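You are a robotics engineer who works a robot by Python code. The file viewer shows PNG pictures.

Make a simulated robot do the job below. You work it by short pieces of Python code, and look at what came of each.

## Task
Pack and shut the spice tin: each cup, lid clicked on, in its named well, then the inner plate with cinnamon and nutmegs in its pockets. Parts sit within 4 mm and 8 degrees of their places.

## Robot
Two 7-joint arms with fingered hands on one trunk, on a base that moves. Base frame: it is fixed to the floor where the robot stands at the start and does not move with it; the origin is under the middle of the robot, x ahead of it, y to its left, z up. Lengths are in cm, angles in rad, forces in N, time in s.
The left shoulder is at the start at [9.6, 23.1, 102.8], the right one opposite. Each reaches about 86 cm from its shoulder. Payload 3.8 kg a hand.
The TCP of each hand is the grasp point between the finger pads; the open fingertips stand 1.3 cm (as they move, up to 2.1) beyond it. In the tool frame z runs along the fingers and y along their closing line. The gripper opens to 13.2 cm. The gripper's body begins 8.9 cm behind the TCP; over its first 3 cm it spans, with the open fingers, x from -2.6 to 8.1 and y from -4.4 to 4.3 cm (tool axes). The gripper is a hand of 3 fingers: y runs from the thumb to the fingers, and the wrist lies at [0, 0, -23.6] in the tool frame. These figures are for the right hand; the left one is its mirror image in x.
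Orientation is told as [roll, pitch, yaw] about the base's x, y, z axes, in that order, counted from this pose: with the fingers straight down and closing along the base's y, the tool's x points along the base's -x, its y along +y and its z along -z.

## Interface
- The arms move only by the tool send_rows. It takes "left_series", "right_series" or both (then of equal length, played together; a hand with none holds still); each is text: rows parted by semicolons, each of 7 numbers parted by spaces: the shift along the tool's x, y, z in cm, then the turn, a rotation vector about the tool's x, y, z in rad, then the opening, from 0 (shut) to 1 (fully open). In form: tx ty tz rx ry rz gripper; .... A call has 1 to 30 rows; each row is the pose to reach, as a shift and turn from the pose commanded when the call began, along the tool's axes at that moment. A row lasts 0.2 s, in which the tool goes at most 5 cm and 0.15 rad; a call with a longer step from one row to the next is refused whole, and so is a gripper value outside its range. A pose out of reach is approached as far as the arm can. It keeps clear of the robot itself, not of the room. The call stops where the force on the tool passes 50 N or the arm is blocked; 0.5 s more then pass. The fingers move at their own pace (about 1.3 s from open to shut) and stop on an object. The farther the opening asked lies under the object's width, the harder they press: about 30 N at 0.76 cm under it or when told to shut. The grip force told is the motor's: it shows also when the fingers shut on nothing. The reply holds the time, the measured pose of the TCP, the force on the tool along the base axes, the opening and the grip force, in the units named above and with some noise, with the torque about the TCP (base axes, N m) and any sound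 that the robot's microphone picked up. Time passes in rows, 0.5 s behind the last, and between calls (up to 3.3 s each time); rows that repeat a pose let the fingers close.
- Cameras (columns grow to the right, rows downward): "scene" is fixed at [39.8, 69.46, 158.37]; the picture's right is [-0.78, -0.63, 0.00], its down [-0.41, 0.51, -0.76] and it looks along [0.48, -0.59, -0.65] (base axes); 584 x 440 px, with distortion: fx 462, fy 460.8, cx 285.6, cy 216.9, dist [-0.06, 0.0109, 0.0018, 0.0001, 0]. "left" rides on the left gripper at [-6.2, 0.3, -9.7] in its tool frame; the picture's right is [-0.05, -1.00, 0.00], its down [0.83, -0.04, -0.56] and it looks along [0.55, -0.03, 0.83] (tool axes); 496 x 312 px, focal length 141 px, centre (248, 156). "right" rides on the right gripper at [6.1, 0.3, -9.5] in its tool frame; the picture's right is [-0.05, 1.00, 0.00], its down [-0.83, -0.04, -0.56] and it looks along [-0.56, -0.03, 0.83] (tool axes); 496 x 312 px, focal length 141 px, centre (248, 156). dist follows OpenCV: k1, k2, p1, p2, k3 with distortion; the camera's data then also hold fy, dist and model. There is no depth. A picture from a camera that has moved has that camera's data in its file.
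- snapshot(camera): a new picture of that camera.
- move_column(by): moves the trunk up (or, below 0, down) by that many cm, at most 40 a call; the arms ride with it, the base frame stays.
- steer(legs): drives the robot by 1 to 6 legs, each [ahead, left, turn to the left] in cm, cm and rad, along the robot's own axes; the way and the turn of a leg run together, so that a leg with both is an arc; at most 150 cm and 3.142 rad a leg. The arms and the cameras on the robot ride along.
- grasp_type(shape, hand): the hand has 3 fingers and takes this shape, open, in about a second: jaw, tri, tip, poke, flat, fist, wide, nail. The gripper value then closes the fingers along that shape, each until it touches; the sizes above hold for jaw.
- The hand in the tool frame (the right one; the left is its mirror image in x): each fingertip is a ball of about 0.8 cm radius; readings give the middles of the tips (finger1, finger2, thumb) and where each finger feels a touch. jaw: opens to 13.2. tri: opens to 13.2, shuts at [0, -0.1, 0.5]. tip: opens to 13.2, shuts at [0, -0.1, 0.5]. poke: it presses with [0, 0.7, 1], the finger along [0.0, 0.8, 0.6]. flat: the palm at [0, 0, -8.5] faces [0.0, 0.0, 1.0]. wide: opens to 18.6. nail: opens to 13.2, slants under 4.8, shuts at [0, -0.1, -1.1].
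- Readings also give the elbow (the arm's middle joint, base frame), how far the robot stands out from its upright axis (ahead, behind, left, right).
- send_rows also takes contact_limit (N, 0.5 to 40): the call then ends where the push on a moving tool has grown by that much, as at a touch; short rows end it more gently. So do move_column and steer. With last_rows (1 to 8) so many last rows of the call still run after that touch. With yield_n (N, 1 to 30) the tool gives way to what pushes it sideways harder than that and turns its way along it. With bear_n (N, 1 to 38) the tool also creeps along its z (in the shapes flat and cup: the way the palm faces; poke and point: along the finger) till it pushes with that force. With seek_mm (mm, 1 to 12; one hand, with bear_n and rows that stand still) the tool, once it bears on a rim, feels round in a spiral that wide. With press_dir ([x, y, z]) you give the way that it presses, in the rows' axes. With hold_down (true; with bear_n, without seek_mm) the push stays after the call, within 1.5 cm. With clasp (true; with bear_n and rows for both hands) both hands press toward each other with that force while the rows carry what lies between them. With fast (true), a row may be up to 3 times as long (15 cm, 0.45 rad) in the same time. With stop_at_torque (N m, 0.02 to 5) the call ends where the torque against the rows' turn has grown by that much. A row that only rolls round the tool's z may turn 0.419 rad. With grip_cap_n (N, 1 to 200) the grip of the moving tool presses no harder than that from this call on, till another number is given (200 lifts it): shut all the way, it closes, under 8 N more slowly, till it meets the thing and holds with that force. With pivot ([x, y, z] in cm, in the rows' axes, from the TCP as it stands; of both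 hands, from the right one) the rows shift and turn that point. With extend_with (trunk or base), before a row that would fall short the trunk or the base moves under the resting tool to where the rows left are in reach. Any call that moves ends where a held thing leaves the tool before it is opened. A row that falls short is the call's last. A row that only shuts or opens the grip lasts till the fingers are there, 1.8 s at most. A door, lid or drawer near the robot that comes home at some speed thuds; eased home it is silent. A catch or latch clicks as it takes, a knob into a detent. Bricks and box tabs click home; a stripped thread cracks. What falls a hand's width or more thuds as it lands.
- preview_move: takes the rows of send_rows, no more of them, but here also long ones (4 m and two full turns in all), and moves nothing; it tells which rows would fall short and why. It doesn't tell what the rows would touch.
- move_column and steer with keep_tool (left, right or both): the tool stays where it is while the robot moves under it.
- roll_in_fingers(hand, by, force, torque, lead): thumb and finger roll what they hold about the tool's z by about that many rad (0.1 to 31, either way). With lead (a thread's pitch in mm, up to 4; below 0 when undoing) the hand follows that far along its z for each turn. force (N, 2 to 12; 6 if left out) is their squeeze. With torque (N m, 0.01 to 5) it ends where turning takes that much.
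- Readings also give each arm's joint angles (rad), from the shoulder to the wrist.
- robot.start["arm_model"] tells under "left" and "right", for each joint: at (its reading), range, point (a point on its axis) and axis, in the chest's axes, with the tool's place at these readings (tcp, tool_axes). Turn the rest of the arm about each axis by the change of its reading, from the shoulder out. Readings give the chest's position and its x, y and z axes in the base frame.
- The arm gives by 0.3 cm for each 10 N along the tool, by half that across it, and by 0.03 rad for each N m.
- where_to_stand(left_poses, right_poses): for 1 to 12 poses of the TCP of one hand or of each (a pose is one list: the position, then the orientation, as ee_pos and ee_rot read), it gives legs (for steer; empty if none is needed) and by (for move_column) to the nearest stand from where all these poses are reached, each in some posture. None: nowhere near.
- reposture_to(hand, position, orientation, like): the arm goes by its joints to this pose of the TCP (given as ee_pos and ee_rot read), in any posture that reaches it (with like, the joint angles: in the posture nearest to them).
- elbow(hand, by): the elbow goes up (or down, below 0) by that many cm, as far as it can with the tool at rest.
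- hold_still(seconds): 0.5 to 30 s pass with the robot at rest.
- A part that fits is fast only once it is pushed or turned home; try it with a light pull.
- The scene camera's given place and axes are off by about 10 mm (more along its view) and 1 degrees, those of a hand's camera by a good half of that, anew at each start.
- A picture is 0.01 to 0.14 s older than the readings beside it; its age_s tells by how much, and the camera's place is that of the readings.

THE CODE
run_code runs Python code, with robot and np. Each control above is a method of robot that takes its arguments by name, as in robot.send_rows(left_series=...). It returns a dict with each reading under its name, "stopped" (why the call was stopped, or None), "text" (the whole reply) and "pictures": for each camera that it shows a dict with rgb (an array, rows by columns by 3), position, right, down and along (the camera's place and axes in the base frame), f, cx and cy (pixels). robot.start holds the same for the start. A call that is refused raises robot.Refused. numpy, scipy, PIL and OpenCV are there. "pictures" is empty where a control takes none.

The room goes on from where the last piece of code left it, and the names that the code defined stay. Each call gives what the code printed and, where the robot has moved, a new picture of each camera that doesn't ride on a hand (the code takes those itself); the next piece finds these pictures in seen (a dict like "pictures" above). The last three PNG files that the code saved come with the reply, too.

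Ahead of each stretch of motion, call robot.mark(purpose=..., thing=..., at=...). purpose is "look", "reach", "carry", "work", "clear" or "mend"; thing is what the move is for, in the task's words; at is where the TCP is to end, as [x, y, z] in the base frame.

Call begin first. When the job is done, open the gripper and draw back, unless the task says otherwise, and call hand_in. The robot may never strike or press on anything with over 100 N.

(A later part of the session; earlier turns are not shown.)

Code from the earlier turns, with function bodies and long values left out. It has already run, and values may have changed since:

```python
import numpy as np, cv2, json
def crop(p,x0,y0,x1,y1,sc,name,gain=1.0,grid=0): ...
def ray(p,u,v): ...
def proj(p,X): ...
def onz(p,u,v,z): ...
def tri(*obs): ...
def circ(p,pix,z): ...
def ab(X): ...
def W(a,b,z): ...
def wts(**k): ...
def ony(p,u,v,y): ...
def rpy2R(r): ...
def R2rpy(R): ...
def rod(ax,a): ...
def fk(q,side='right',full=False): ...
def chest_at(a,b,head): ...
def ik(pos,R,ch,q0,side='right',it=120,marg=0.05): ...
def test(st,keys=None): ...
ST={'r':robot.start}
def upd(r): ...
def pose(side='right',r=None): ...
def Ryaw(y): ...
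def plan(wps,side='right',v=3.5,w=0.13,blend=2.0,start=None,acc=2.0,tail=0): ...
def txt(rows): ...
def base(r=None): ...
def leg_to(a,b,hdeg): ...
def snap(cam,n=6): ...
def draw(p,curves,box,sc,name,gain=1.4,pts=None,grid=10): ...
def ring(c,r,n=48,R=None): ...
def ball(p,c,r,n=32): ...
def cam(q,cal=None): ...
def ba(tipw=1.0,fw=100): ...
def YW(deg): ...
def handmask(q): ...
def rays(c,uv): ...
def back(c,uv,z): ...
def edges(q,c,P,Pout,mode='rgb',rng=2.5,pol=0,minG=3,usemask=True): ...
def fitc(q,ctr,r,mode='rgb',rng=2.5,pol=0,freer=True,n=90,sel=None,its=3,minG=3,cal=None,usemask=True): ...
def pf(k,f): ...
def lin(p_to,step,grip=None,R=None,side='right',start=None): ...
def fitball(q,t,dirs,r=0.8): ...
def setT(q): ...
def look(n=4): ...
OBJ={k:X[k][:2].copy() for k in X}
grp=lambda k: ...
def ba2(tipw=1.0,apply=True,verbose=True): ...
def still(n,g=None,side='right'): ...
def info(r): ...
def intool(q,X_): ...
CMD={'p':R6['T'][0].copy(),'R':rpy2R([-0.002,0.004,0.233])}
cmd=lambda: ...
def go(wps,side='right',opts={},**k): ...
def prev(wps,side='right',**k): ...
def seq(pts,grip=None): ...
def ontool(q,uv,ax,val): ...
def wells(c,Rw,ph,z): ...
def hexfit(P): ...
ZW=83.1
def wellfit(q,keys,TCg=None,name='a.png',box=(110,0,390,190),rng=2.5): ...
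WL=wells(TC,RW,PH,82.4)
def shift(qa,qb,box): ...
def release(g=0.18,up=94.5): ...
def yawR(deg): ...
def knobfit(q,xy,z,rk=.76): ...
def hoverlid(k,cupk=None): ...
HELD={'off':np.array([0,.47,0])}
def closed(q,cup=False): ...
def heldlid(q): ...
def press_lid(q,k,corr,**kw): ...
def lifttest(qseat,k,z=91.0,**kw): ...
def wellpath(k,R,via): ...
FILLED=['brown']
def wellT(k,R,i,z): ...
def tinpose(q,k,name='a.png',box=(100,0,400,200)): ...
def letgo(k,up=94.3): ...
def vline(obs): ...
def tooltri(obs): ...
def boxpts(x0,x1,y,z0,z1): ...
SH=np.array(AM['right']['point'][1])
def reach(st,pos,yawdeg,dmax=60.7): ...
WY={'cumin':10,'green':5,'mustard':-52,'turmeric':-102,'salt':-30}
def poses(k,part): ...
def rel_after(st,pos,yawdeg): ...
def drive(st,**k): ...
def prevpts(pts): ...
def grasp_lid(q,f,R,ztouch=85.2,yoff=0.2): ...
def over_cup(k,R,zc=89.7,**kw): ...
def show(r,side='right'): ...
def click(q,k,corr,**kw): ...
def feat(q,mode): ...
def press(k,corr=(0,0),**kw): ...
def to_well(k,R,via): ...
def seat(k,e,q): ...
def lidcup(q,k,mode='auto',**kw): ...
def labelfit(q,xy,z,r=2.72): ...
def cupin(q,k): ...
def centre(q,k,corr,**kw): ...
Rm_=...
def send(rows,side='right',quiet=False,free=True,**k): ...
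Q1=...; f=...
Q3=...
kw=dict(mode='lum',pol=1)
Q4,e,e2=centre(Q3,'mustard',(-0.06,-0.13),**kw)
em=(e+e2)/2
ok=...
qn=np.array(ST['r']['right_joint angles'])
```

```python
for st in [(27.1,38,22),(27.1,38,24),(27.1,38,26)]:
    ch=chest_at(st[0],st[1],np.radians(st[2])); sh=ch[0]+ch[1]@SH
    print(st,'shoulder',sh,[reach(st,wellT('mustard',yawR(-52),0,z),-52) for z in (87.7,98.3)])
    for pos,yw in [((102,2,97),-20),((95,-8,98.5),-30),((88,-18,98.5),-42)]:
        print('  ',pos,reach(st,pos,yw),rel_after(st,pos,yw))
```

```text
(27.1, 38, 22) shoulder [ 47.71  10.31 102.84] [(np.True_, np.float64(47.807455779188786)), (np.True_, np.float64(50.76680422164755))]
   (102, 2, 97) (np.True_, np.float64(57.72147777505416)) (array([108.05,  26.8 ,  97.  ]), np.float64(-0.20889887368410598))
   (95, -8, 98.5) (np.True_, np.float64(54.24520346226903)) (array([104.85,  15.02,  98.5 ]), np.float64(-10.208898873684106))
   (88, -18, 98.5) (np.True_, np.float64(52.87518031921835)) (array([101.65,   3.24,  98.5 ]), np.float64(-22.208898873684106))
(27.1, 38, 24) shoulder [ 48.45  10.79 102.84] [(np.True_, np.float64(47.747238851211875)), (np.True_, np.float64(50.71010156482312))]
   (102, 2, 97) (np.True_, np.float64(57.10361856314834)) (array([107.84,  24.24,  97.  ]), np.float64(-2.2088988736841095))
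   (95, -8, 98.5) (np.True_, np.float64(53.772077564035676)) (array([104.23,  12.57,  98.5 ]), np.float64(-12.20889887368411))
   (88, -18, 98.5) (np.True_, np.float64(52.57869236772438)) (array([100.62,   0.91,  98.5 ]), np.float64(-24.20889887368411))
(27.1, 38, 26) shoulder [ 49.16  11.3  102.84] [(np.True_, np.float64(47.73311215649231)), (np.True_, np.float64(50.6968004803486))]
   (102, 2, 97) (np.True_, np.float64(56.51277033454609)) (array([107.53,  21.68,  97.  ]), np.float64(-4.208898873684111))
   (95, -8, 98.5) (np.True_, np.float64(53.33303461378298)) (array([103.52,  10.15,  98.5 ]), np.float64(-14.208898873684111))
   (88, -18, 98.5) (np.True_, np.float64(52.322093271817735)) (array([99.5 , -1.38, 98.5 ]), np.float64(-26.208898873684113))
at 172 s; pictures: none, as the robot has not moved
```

```python
k='mustard'; st=(27.1,38,24)
pos,yw=rel_after(st,(100,0,97.5),-22); print(pos,yw)
robot.mark(purpose='carry',thing='mustard cup to its well',at=[*map(float,wellT(k,yawR(-52),0,87.7))])
p=CMD['p'].copy()
wp=[([p[0],p[1],94],yawR(12),0,2.0),(pos,yawR(yw),0)]
rr=prev(wp,v=3.0)
if 'every row is in reach' in rr['text']:
    r=go(wp,v=3.0); print(r['right_joint angles'],r.get('right_touch'))
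    r=drive(st); print(r['right_joint angles'],r.get('right_touch'))
```

```text
[106.54  21.72  97.5 ] -4.2088988736841095
9 rows: every row is in reach
t=174.2 pos [106.59  21.75  97.19] cmd [106.57  21.74  97.31] rot [-0.002, -0.002, -0.071] F [0.0, -0.2, -1.5] gap 0.54 gf 17.5
[2.244, 1.471, -1.316, 1.145, 1.724, -1.897, -0.766] [[0.71, 0.53, 0.46], [-0.77, 0.57, 0.56], [0.05, -0.53, 0.41]]
t=175.7 pos [99.86 -0.47 97.28] cmd [99.95 -0.54 97.29] rot [-0.003, -0.001, -0.389] F [0.1, -0.4, -2.1] gap 0.54 gf 17.9
leg [-0.089, -0.136, -0.311] base [27.47 37.8  23.63] pred [100.15  -0.69  97.31] [62.0, 28.8, 49.8, 54.3]
[2.244, 1.471, -1.314, 1.145, 1.726, -1.897, -0.764] [[0.79, 0.51, 0.48], [-0.66, 0.7, 0.48], [0.0, -0.59, 0.43]]
at 176 s; pictures: scene
```

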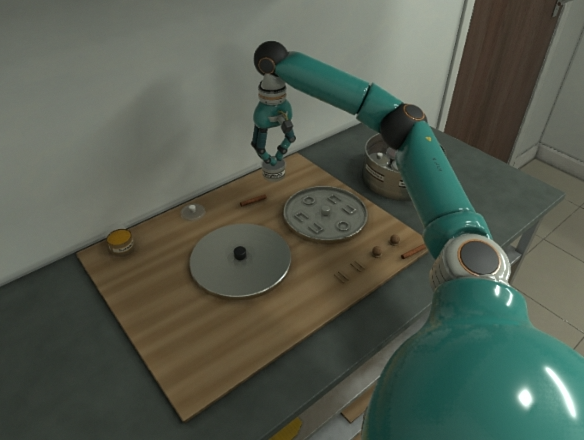

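```python
k='mustard'; R=yawR(-52)
QP1=look(4)   # picture of plate and stick from here (free)
Q8,e=to_well(k,R,[((89,-16,98.6),yawR(-38),0)])
```

```text
15 rows: every row is in reach
t=179.1 pos [ 76.65 -27.46  97.22] cmd [ 76.72 -27.44  97.25] rot [0.001, -0.001, -0.91] F [0.4, 0.5, 0.0] gap 0.5 gf 17.8
[1.899, 2.325, -1.237, 1.419, 1.88, -1.829, -0.834] [[0.75, 0.55, 0.48], [-0.71, 0.66, 0.5], [0.01, -0.58, 0.41]]
  knob red [-0.05  0.08] 90
  knob green [ 0.11 -0.01] 53
  wells [] rim [-0.01  0.  ] 220
  tin shift [-0.01  0.  ] to go [-0.22  0.49] T [ 76.65 -27.43  97.24]
t=180.6 pos [ 76.45 -26.96  91.24] cmd [ 76.53 -27.    91.15] rot [0.002, -0.003, -0.909] F [0.2, -0.7, -0.9] gap 0.5 gf 18.5
  knob salt [-0.03 -0.08] 90
  wells [] rim [-0.03  0.05] 120
  tin shift [-0.03  0.05] to go [-0.06  0.08] T [ 76.46 -26.97  91.27]
at 181 s; pictures: scene, b.png, a.png
```

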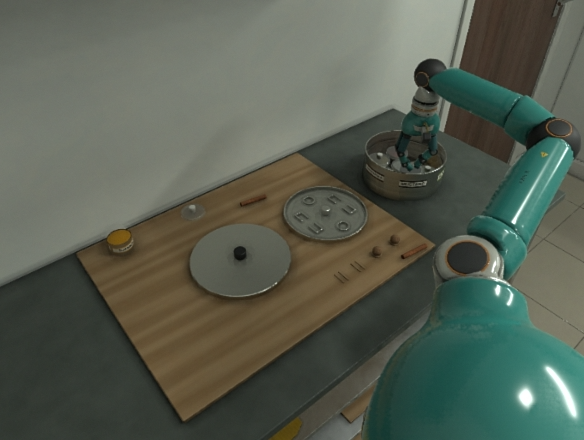

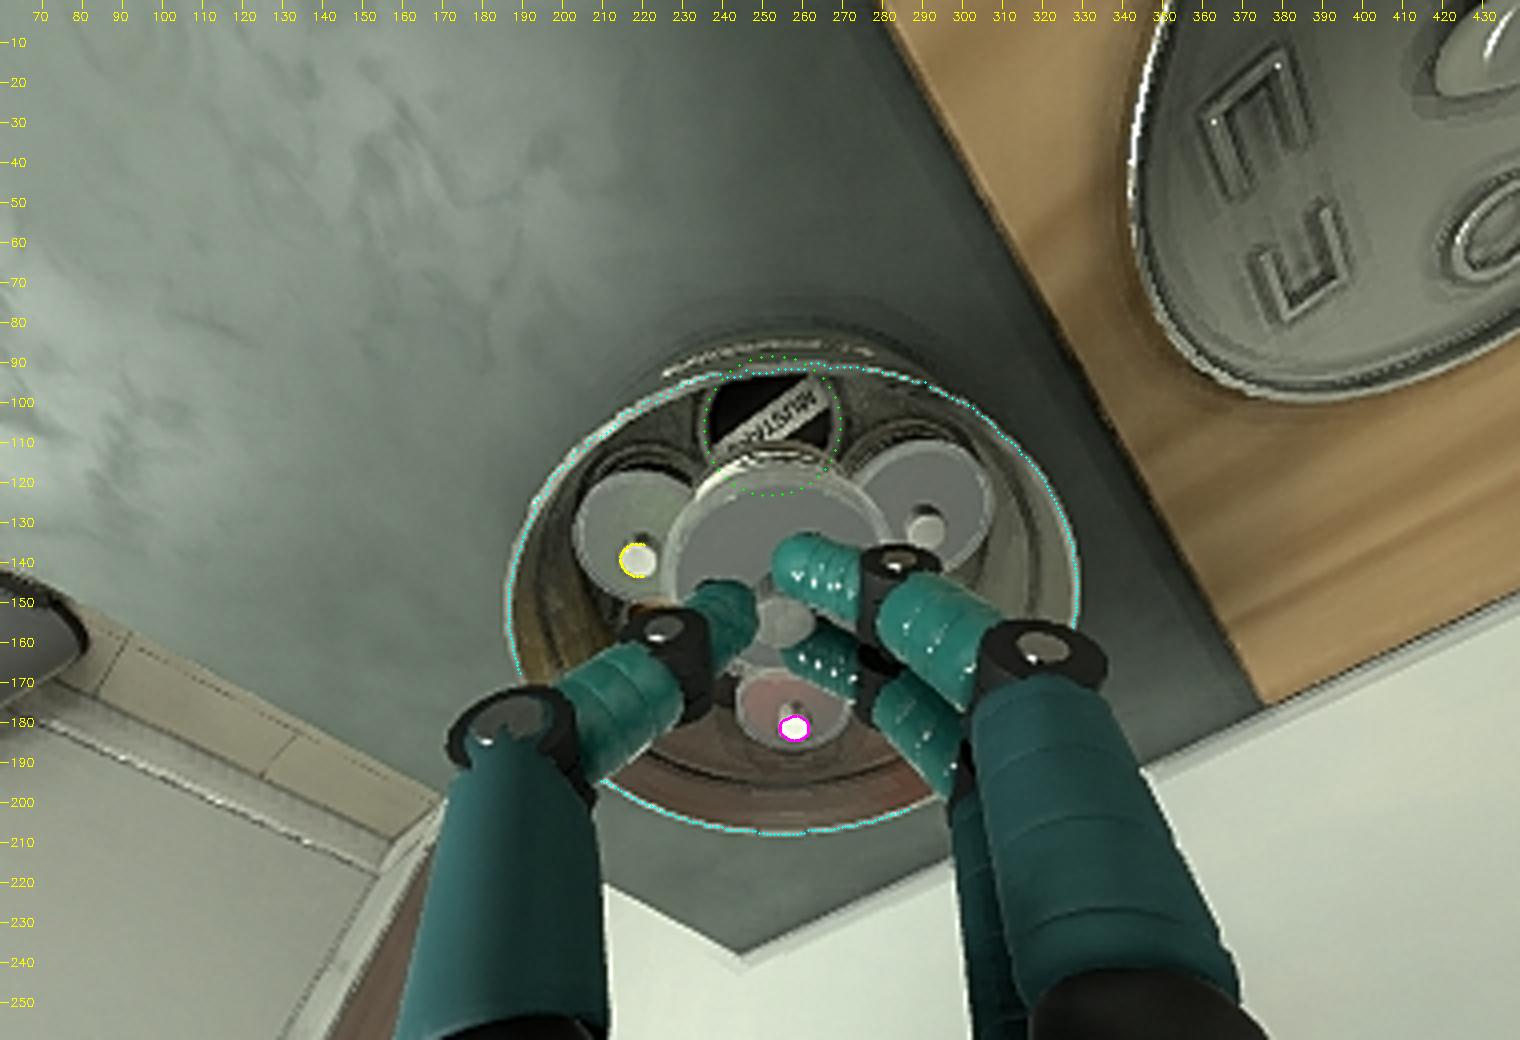

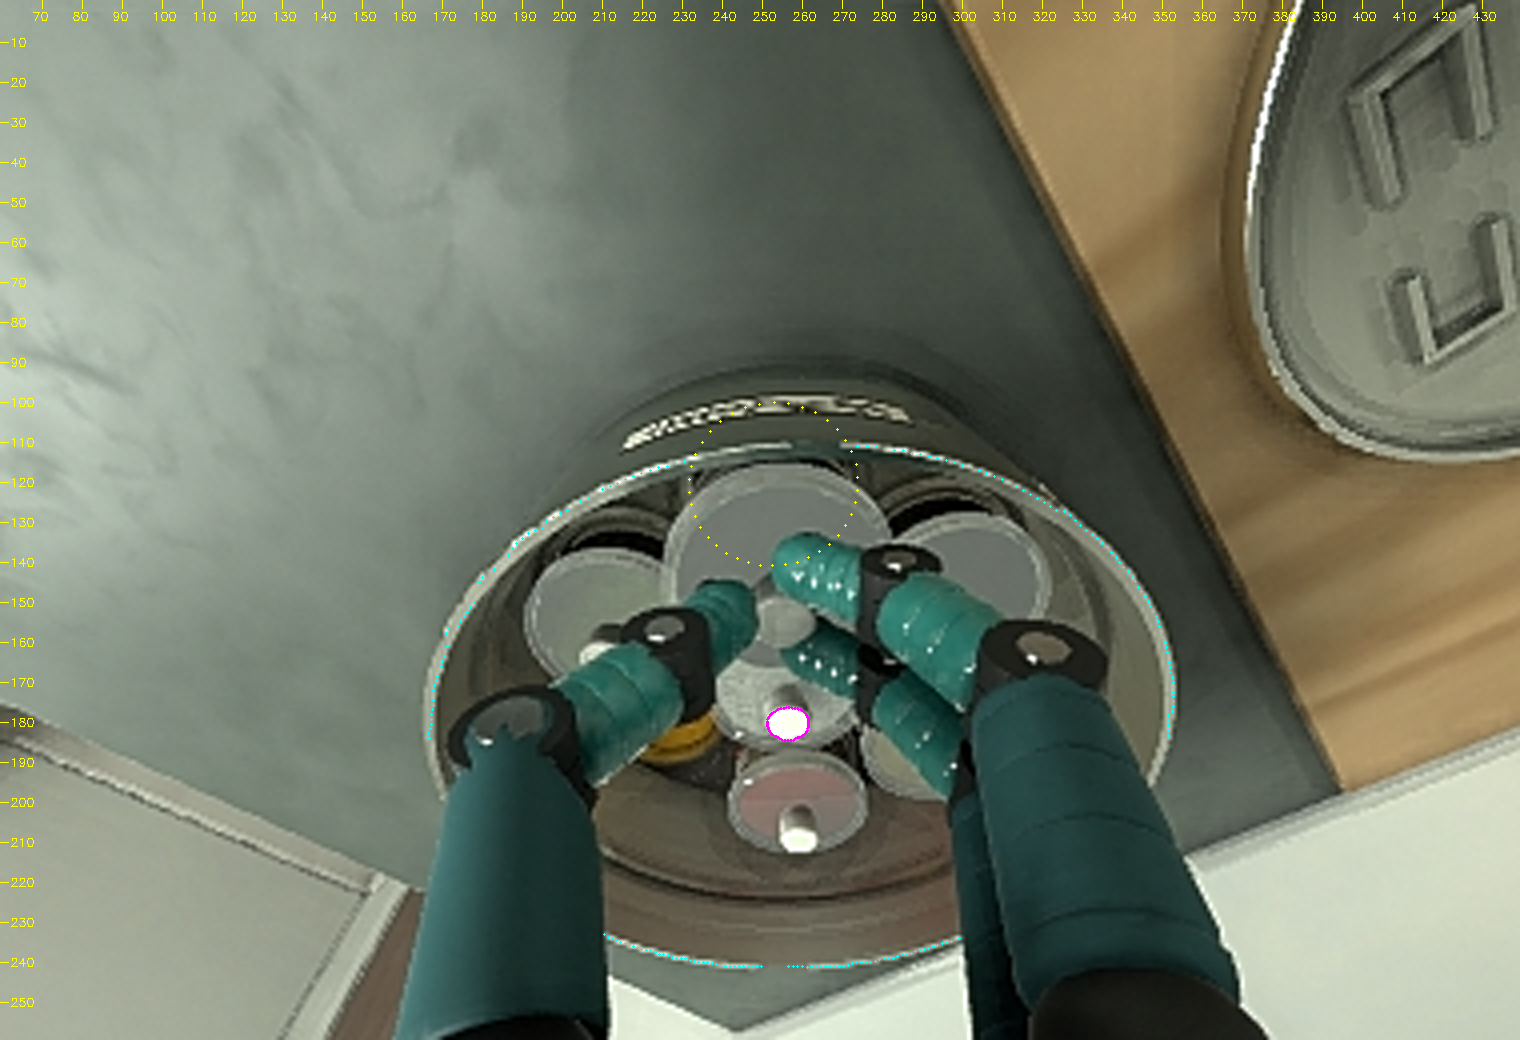

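```python
if seat(k,e*0.8,Q8): Q9=letgo(k)
print(FILLED)
```

```text
t=183.4 pos [ 76.36 -26.95  88.2 ] cmd [ 76.48 -26.94  88.2 ] rot [0.002, -0.001, -0.909] F [-0.5, -0.1, -1.4] gap 0.5 gf 18.2
   | stopped in row 12 (right hand): the force on the tool changed by as much as was asked; the commanded pose now lies on the row's line, as far along as the tool got
  knob salt [-0.08 -0.13] 90
  wells [] rim [-0.12  0.02] 124
  tin shift [-0.12  0.02] to go [-0.03 -0.02] T [ 76.35 -26.91  88.29]
seat z 88.28793781767197
['brown', 'red', 'green', 'cumin', 'salt']
at 183 s; pictures: scene, a.png
```

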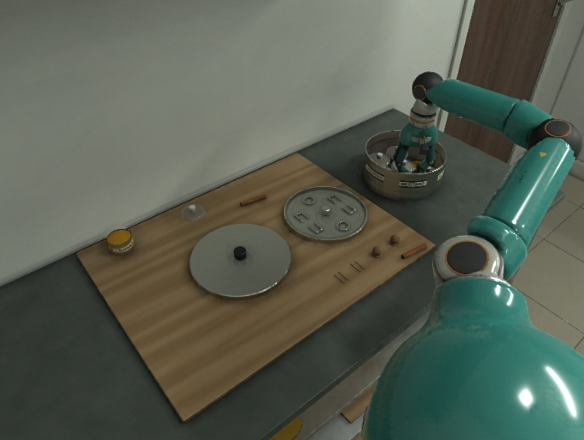

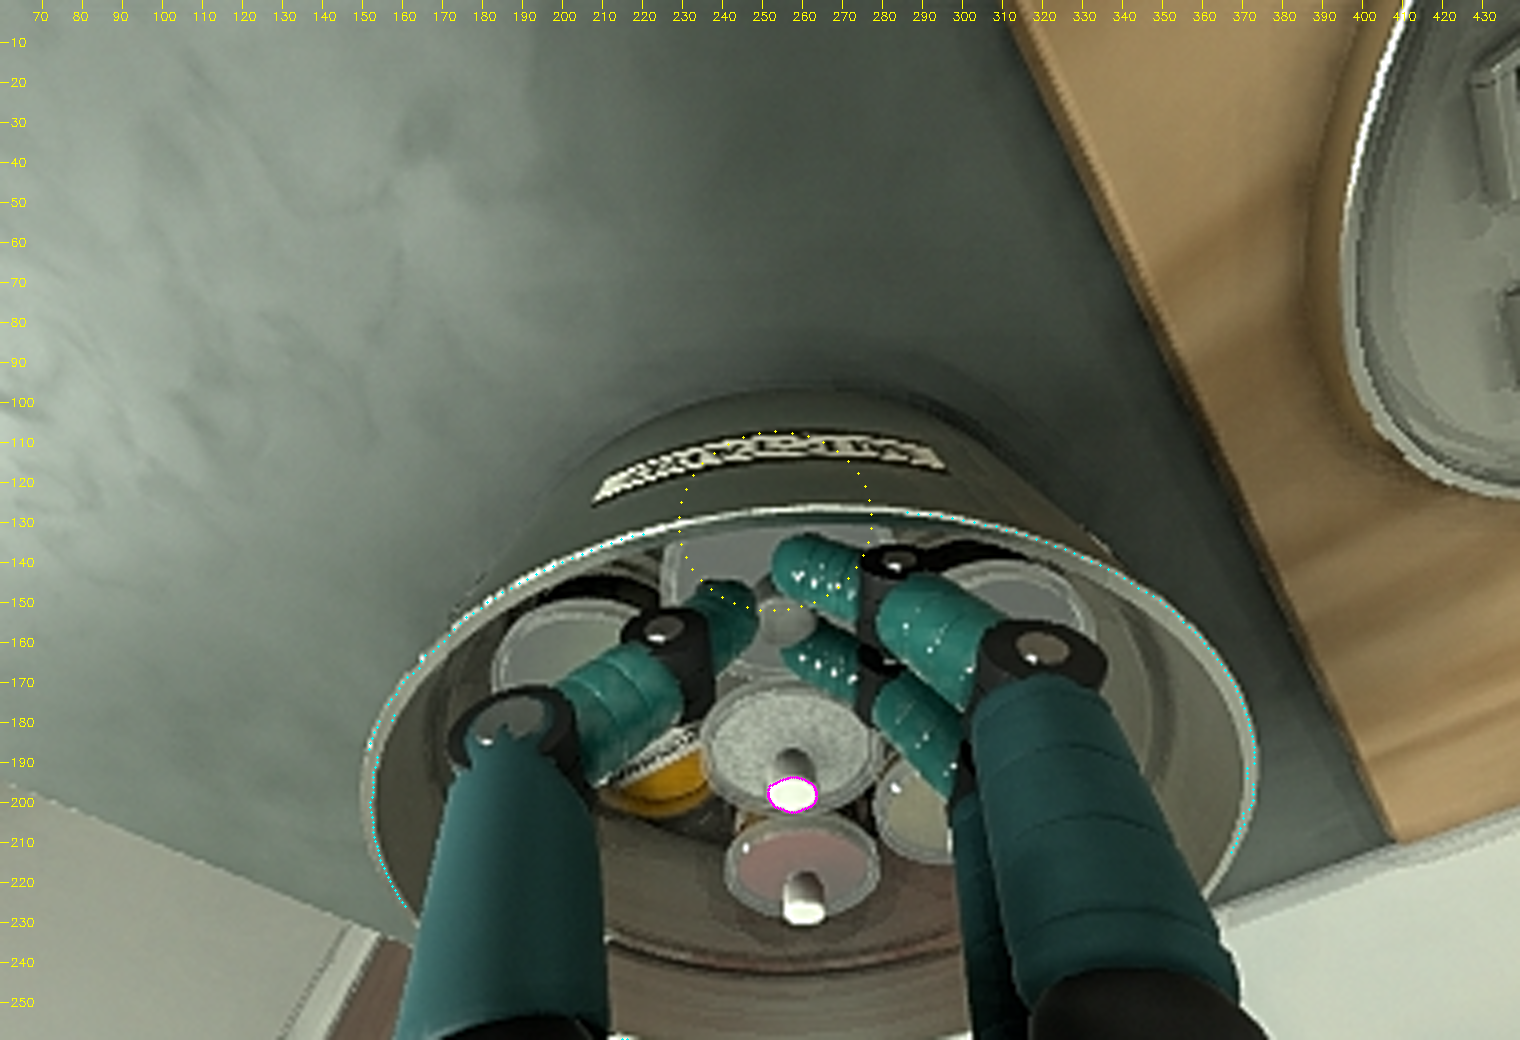

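```python
print(ST['r']['text']); print(ZW,HELD)
q=closed(look(6)); 
print(q['T'][0])
cur=[]
for j in FILLED:
    uv=proj(cam(q),np.r_[WL[j][:2],87.5])[0]
    f=fitc(q,np.r_[WL[j][:2],87.5],.76,'lum',3,pol=-1,freer=False,its=4)
    print(j,uv,None if f is None else (f['c'][:2]-WL[j][:2],f['n']))
p,Rt=q['T']
for z in (0.25,):
    f=fitc(q,p+Rt@(HELD['off']+[0,0,z]),.76,'lum',2,pol=-1,freer=False,its=4); print(None if f is None else (intool(q,f['c']),f['n']))
crop(q,170,110,350,250,8,'a.png',1.6)
crop(Q8,170,90,350,230,8,'b.png',1.6)
```

```text
time: 183.4
left_ee_pos: [37.45, 66.75, 22.6]
left_ee_rot: [0.001, 0.003, 1.707]
left_ft_force: [0.4, -0.1, -0.1]
left_wrist_torque: [-0.02, -0.04, 0.0]
left_finger_gap: 4.02
left_grip_force: 0.0
left_shape: jaw
left_fingertips: [[-1.17, 2.7, 0.52], [1.18, 2.75, 0.44], [-0.01, -2.87, 0.34]]
left_joint angles: [0.202, 0.663, -0.796, 1.21, -2.861, 0.515, 0.716]
left_elbow: [26.99, 72.97, 73.98]
right_ee_pos: [76.36, -26.95, 88.2]
right_ee_rot: [0.002, -0.001, -0.909]
right_ft_force: [-0.5, -0.1, -1.4]
right_wrist_torque: [-0.04, 0.01, -0.01]
right_finger_gap: 0.5
right_grip_force: 18.2
right_shape: jaw
right_fingertips: [[1.26, 0.77, 0.39], [-1.17, 0.92, 0.52], [-0.07, -1.15, 0.27]]
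right_touch: [[0.77, 0.48, 0.52], [-0.66, 0.74, 0.5], [-0.07, -0.64, 0.44]]
right_joint angles: [1.894, 2.381, -1.501, 1.595, 1.915, -1.536, -0.805]
right_elbow: [47.01, -20.04, 111.75]
right joints allow a turn about the tool's z of: [4.189, -2.094]
trunk travel left (down, up): [-30.9, 17.2]
robot x, y, heading: [34.7, 31.3, 0.204]
stands out: [34.6, 28.7, 49.8, 70.4]
chest position: [39.79, 32.61, 100.98]
chest axes: [[0.8305, 0.173, -0.5294], [-0.2039, 0.979, 0.0001], [0.5183, 0.1078, 0.8484]]
stops so far: 1
stopped in row 12 (right hand): the force on the tool changed by as much as was asked; the commanded pose now lies on the row's line, as far along as the tool got
83.1 {'off': array([-0.08,  0.17,  0.  ])}
[ 76.35 -26.91  88.29]
brown [311.46 174.05] None
red [260.83 227.39] (array([ 0.03, -0.12]), 90)
green [205.07 181.21] None
cumin [303.31 211.71] None
salt [258.73 197.87] (array([-0.08, -0.13]), 90)
None
at 183 s; pictures: a.png, b.png
```

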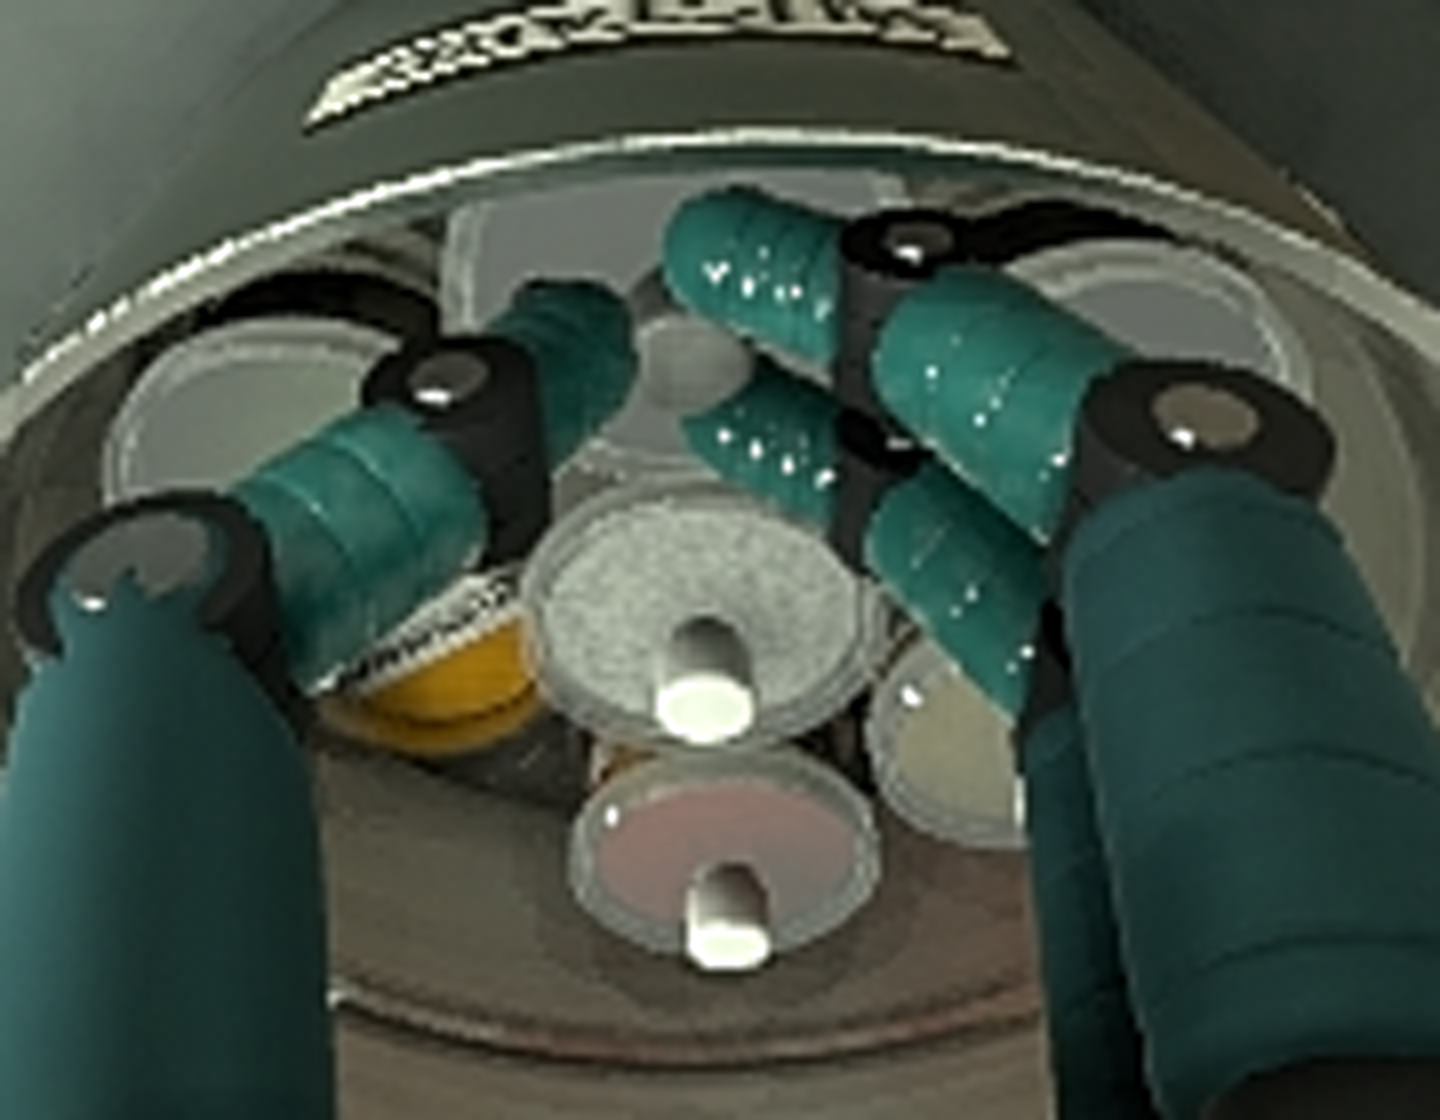

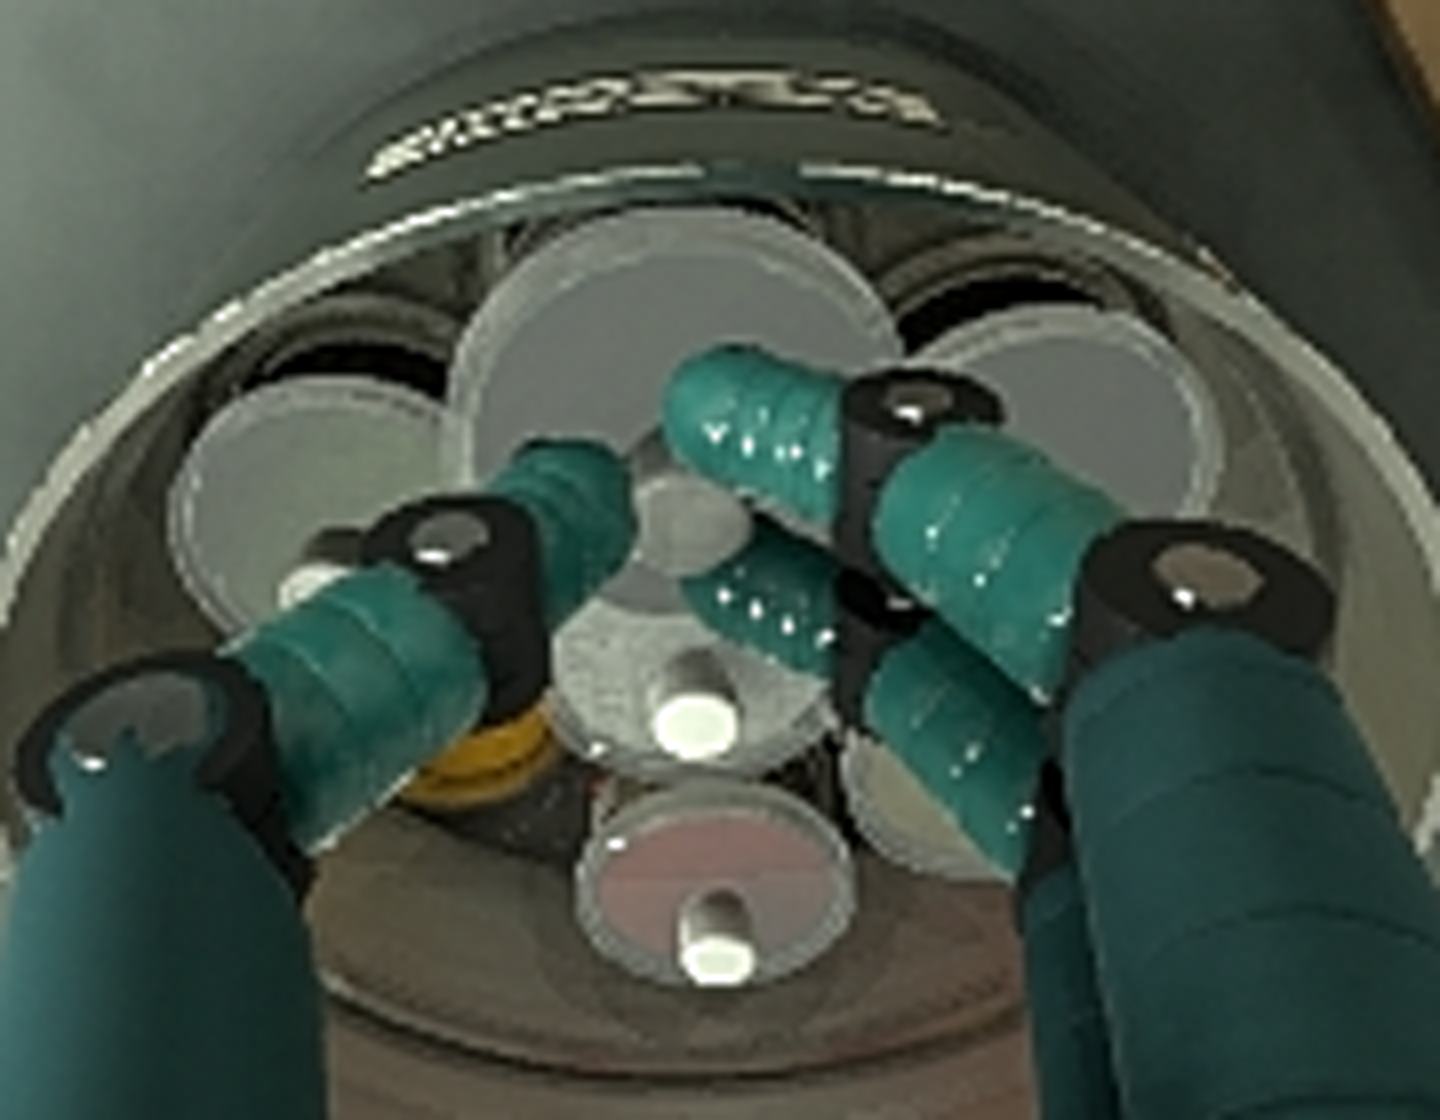

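```python
c=CMD['p']+np.r_[-0.03,-0.03,0]; dz=CMD['p'][2]-q['T'][0][2]
r=send(seq([([c[0],c[1],87.2+dz],None,0.14)]),contact_limit=4)
q2=look(3); tinpose(q2,k,box=(60,0,440,260)); z=q2['T'][0][2]; print('seat z',z)
```

```text
t=185.4 pos [ 76.32 -26.86  87.58] cmd [ 76.47 -26.96  87.58] rot [0.002, -0.003, -0.909] F [0.5, 0.4, 0.9] gap 0.55 gf 17.5
   | stopped in row 7 (right hand): the force on the tool changed by as much as was asked; the commanded pose now lies on the row's line, as far along as the tool got
  wells [] rim [-0.16  0.01] 139
  tin shift [-0.16  0.01] to go [-0.05 -0.  ] T [ 76.32 -26.93  87.65]
seat z 87.64737931053683
at 185 s; pictures: scene, a.png
```

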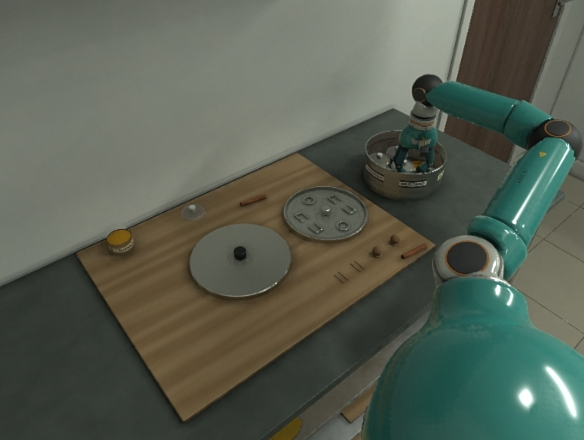

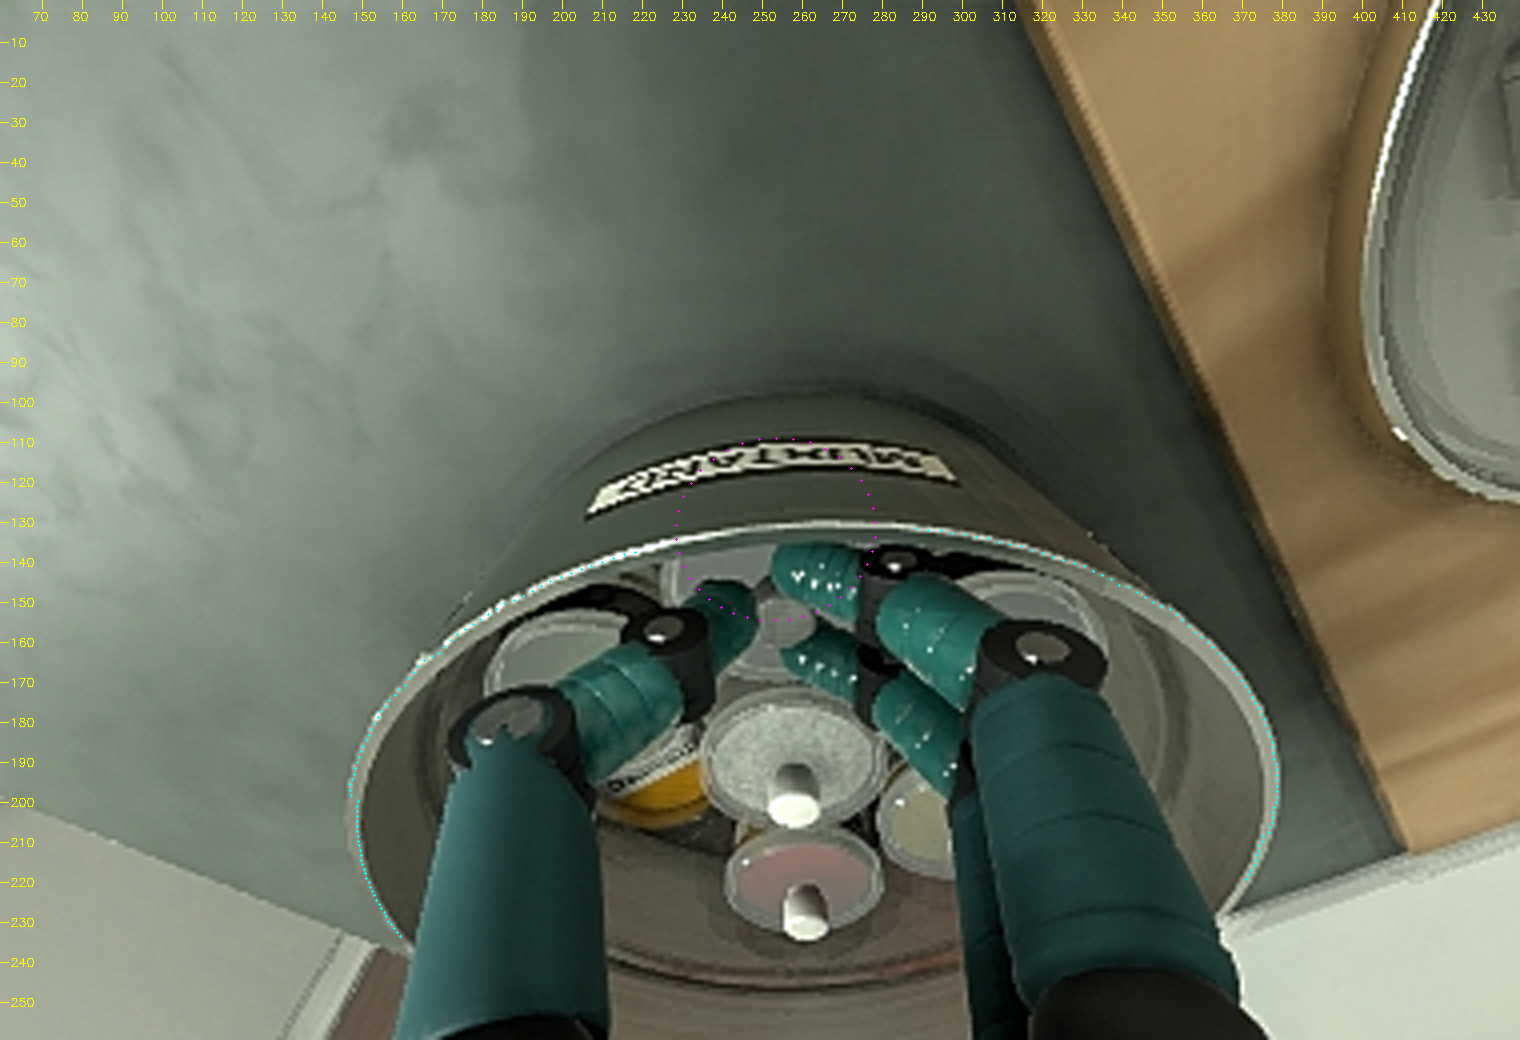

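```python
Q9=letgo(k); print(FILLED, CMD['p'], ST['r']['right_joint angles'])
for st in [(27.1,38,58),(27.1,38,62),(27.1,38,65),(27.1,42,55),(27.1,46,50),(27.1,50,45)]:
    print(st,[ (reach(st,np.r_[OBJ[o],z],yw)) for o,z in (('C',85.2),('C',90.7),('turmeric',88.2),('turmeric',91)) for yw in (-5,)])
print(OBJ)
```

```text
t=187.7 pos [ 76.47 -26.72  94.42] cmd [ 76.47 -26.87  94.34] rot [0.002, -0.003, -0.909] F [0.6, -0.4, 0.2] gap 2.37 gf 0.1
  knob brown [-0.09  0.13] 35
  knob red [-0.1   0.03] 90
  knob green [ 0.   -0.07] 51
  knob cumin [-0.    0.44] 58
  knob salt [-0.19 -0.05] 90
  knob mustard [-0.17  0.02] 90
['brown', 'red', 'green', 'cumin', 'salt', 'mustard'] [ 76.47 -26.87  94.34] [1.864, 2.361, -1.307, 1.504, 1.923, -1.716, -0.815]
(27.1, 38, 58) [(np.True_, np.float64(56.59331276619837)), (np.True_, np.float64(57.43356952908945)), (False, np.float64(61.33231070311232)), (False, np.float64(61.80347306246718))]
(27.1, 38, 62) [(np.True_, np.float64(56.24206833668399)), (np.True_, np.float64(57.08749521382273)), (np.True_, np.float64(60.46552780190102)), (False, np.float64(60.943391756305004))]
(27.1, 38, 65) [(np.True_, np.float64(56.09219834617395)), (np.True_, np.float64(56.93985049424103)), (np.True_, np.float64(59.91184981221436)), (np.True_, np.float64(60.39409486300238))]
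(27.1, 42, 55) [(np.True_, np.float64(56.703430525444325)), (np.True_, np.float64(57.5420793189983)), (np.True_, np.float64(60.58728697361783)), (False, np.float64(61.06419809694974))]
(27.1, 46, 50) [(np.True_, np.float64(57.25670547816261)), (np.True_, np.float64(58.087366795311496)), (np.True_, np.float64(60.512450228807545)), (False, np.float64(60.98994654116291))]
(27.1, 50, 45) [(np.True_, np.float64(58.055019365804974)), (np.True_, np.float64(58.8744183203876)), (np.True_, np.float64(60.65804560448222)), (False, np.float64(61.13440474033786))]
{'NR': array([ 61.47, -12.3 ]), 'NL': array([75.51, 52.22]), 'FR': array([110.18, -23.03]), 'nut1': array([69.33, -6.91]), 'nut2': array([70.57, -0.99]), 'pknob': array([87.46, -5.19]), 'bknob': array([93.12, 19.46]), 'A': array([106.4 , -12.31]), 'B': array([111.78,   5.88]), 'C': array([113.47,  14.98]), 'D': array([103.32,  41.38]), 'E': array([92.23, 38.92]), 'F': array([82.58, 44.06]), 'G': array([76.51, 23.16]), 'cumin': array([108.97,  -3.11]), 'brown': array([71.58, 15.31]), 'red': array([75.92, 33.91]), 'green': array([101.78,  33.39]), 'mustard': array([110.31,  36.45]), 'turmeric': array([117.25,  33.63]), 'salt': array([110.55,  23.9 ]), 'tin': array([ 81.04, -32.05]), 'wred': array([ 85.36, -37.09]), 'wcumin': array([ 87.52, -30.84]), 'wgreen': array([ 74.46, -33.28]), 'wmustard': array([ 76.65, -27.01])}
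at 188 s; pictures: scene, b.png
```

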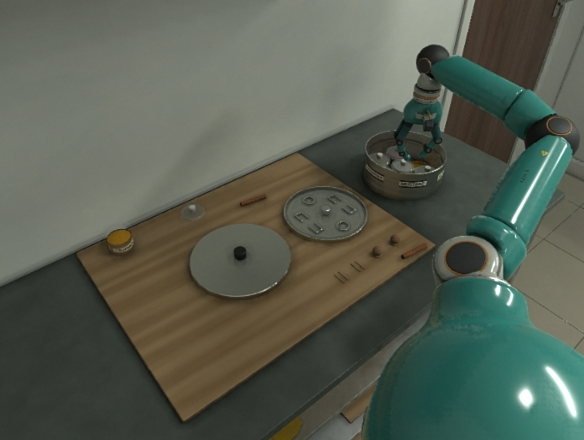

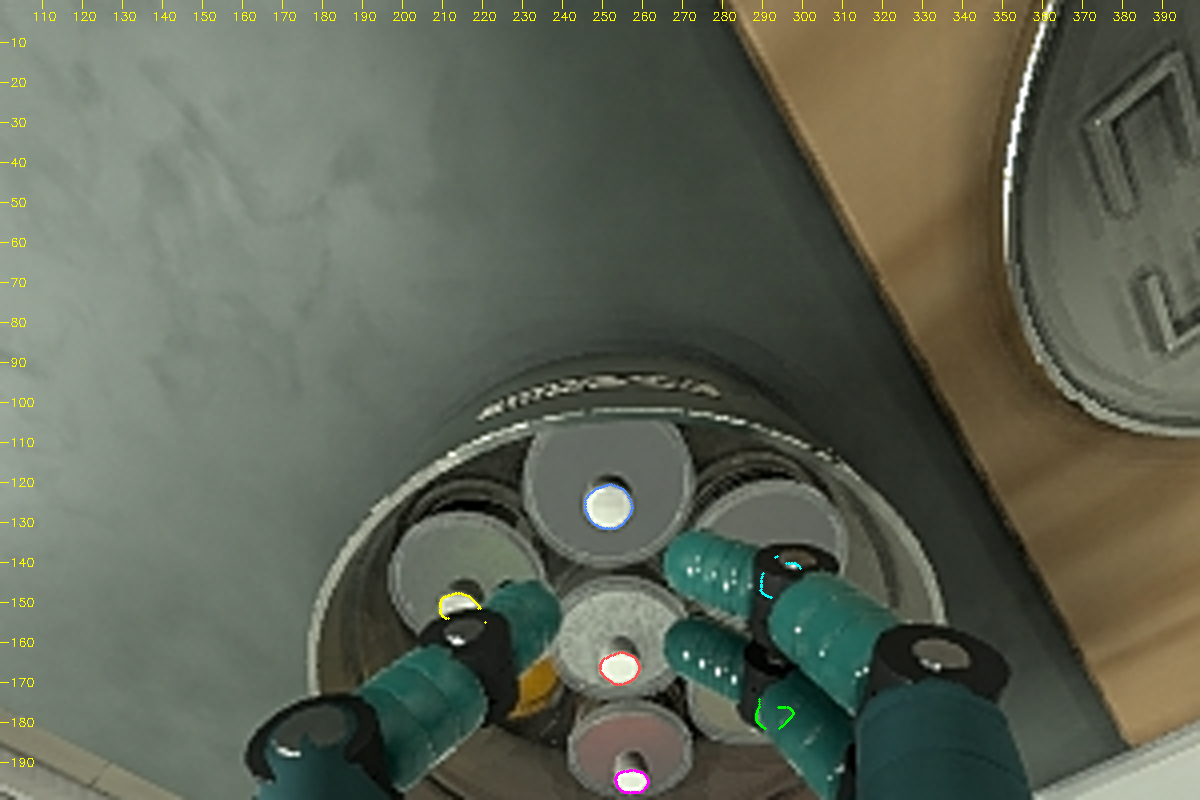

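```python
R=yawR(-5); hv=np.r_[OBJ['C'],87.4]-R@[0,.2,0]
robot.mark(purpose='reach',thing='small lid for the turmeric cup',at=[hv[0],hv[1],85.2])
r=drive((27.1,38,64)); print(r['right_joint angles'])
rr=prev([(hv+[0,0,2.5],R,0.21),(hv,R,0.21,1.5)],v=3.0)
print(prevpts([(np.r_[OBJ['turmeric'],90.3],R),(np.r_[OBJ['turmeric'],88.0],R),(np.r_[OBJ['turmeric'],90.7],R)]))
```

```text
t=190.0 pos [104.13  14.97  94.52] cmd [104.11  14.98  94.47] rot [0.0, -0.002, -0.2] F [-1.2, -0.1, -1.2] gap 2.36 gf 0.0
leg [-0.135, 0.41, 0.705] base [27.1  37.96 64.59] pred [104.05  14.99  94.34] [35.4, 28.7, 49.8, 70.4]
[1.862, 2.363, -1.307, 1.504, 1.923, -1.717, -0.815]
7 rows: every row is in reach
every row is in reach
None
at 190 s; pictures: scene
```

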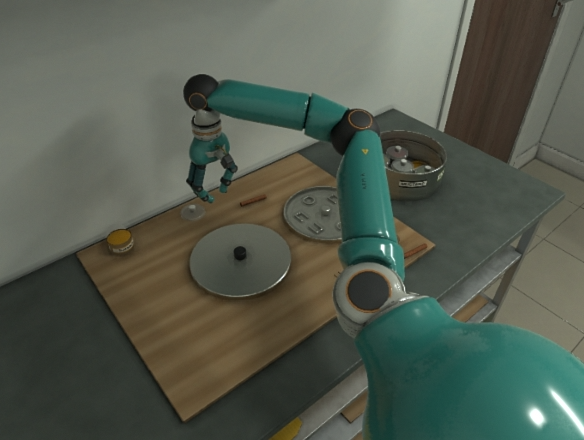

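```python
QS2=look(4)   # view of the far cinnamon stick and big lid, kept for later
r=go([(hv+[0,0,2.5],R,0.21),(hv,R,0.21,1.5)],v=3.0); print(r['right_joint angles'])
Q1,f,fc=hoverlid('C','turmeric')
```

```text
t=191.7 pos [113.35  14.71  87.26] cmd [113.39  14.74  87.32] rot [0.004, 0.002, -0.091] F [-0.4, -0.3, 0.2] gap 2.68 gf 0.2
[1.798, 2.087, -1.494, 1.072, 1.958, -1.545, -1.154]
knob      c=[113.61 14.93 84.97] r=0.760 rms=0.36 n=83
disc      c=[113.52 14.97 83.40] r=3.060 rms=0.54 n=46
model [113.47  14.98] in tool [-0.24  0.19  2.33] T [113.35  14.76  87.29]
turmeric  c=[117.21 33.73 86.55] r=2.608 rms=0.53 n=66
model [117.25  33.63]
at 192 s; pictures: scene, a.png
```

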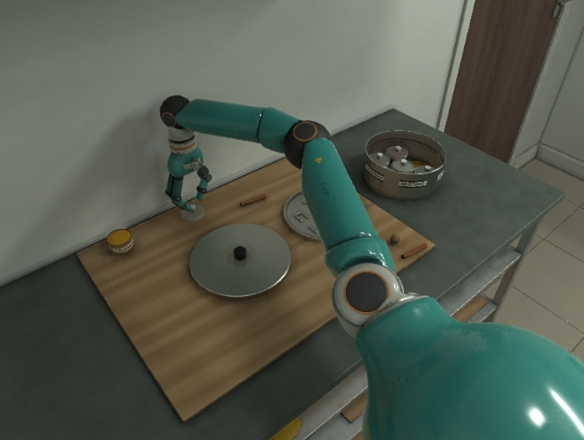

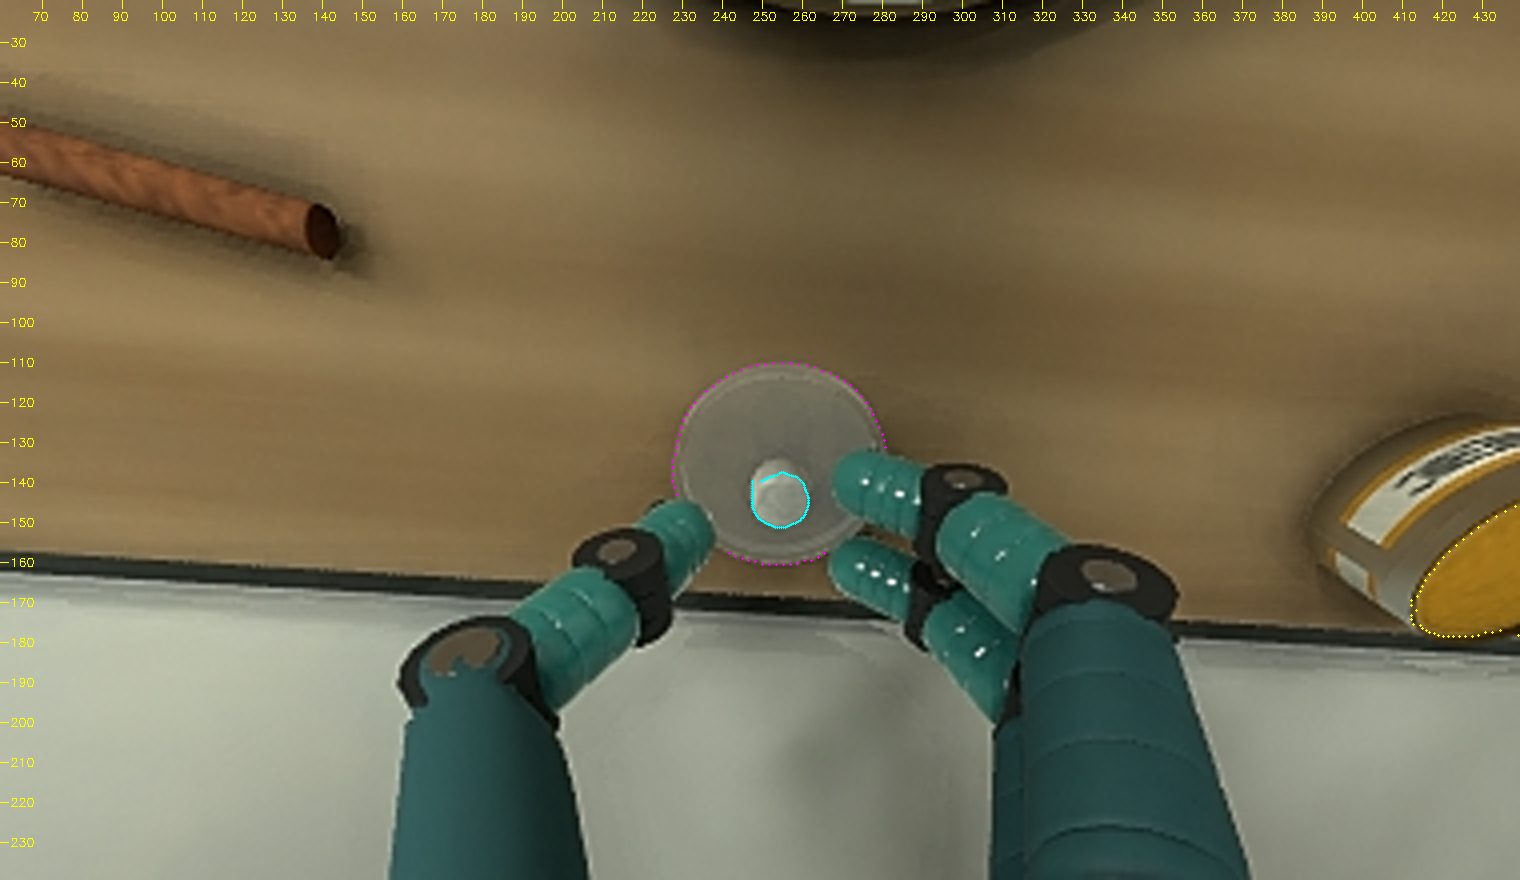

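```python
f['c'][:2]=[113.57,14.95]
OBJ['turmeric']=np.array([117.23,33.68])
Q2,ok=grasp_lid(Q1,f,R); print(ok,HELD)
```

```text
t=192.8 pos [113.61  14.88  85.46] cmd [113.6   14.78  85.43] rot [0.004, 0.001, -0.091] F [0.3, -0.1, 0.1] gap 2.68 gf 0.2
t=195.8 pos [113.59  14.9   85.23] cmd [113.6   14.78  85.2 ] rot [0.004, 0.001, -0.091] F [0.04, -0.15, 1.05] gap 0.51 gf 18.2
{'mean force': [0.04, -0.15, 1.05], 'wrist_torque': [0.01, 0.02, 0.01], 'fingertips': [[1.19, 1.11, 0.5], [-1.22, 0.83, 0.37], [0.0, -1.02, 0.42]], 'touch': [[0.74, 0.81, 0.6], [-0.57, 0.64, 0.48], [0.08, -0.52, 0.58]]}
held: touch y 0.27 knob [0.03 0.2  0.24] n 71 disc [0.27 0.25 1.75] 2.97 76
off [0.05 0.25 0.  ]
True {'off': array([0.05, 0.25, 0.  ])}
at 196 s; pictures: scene
```

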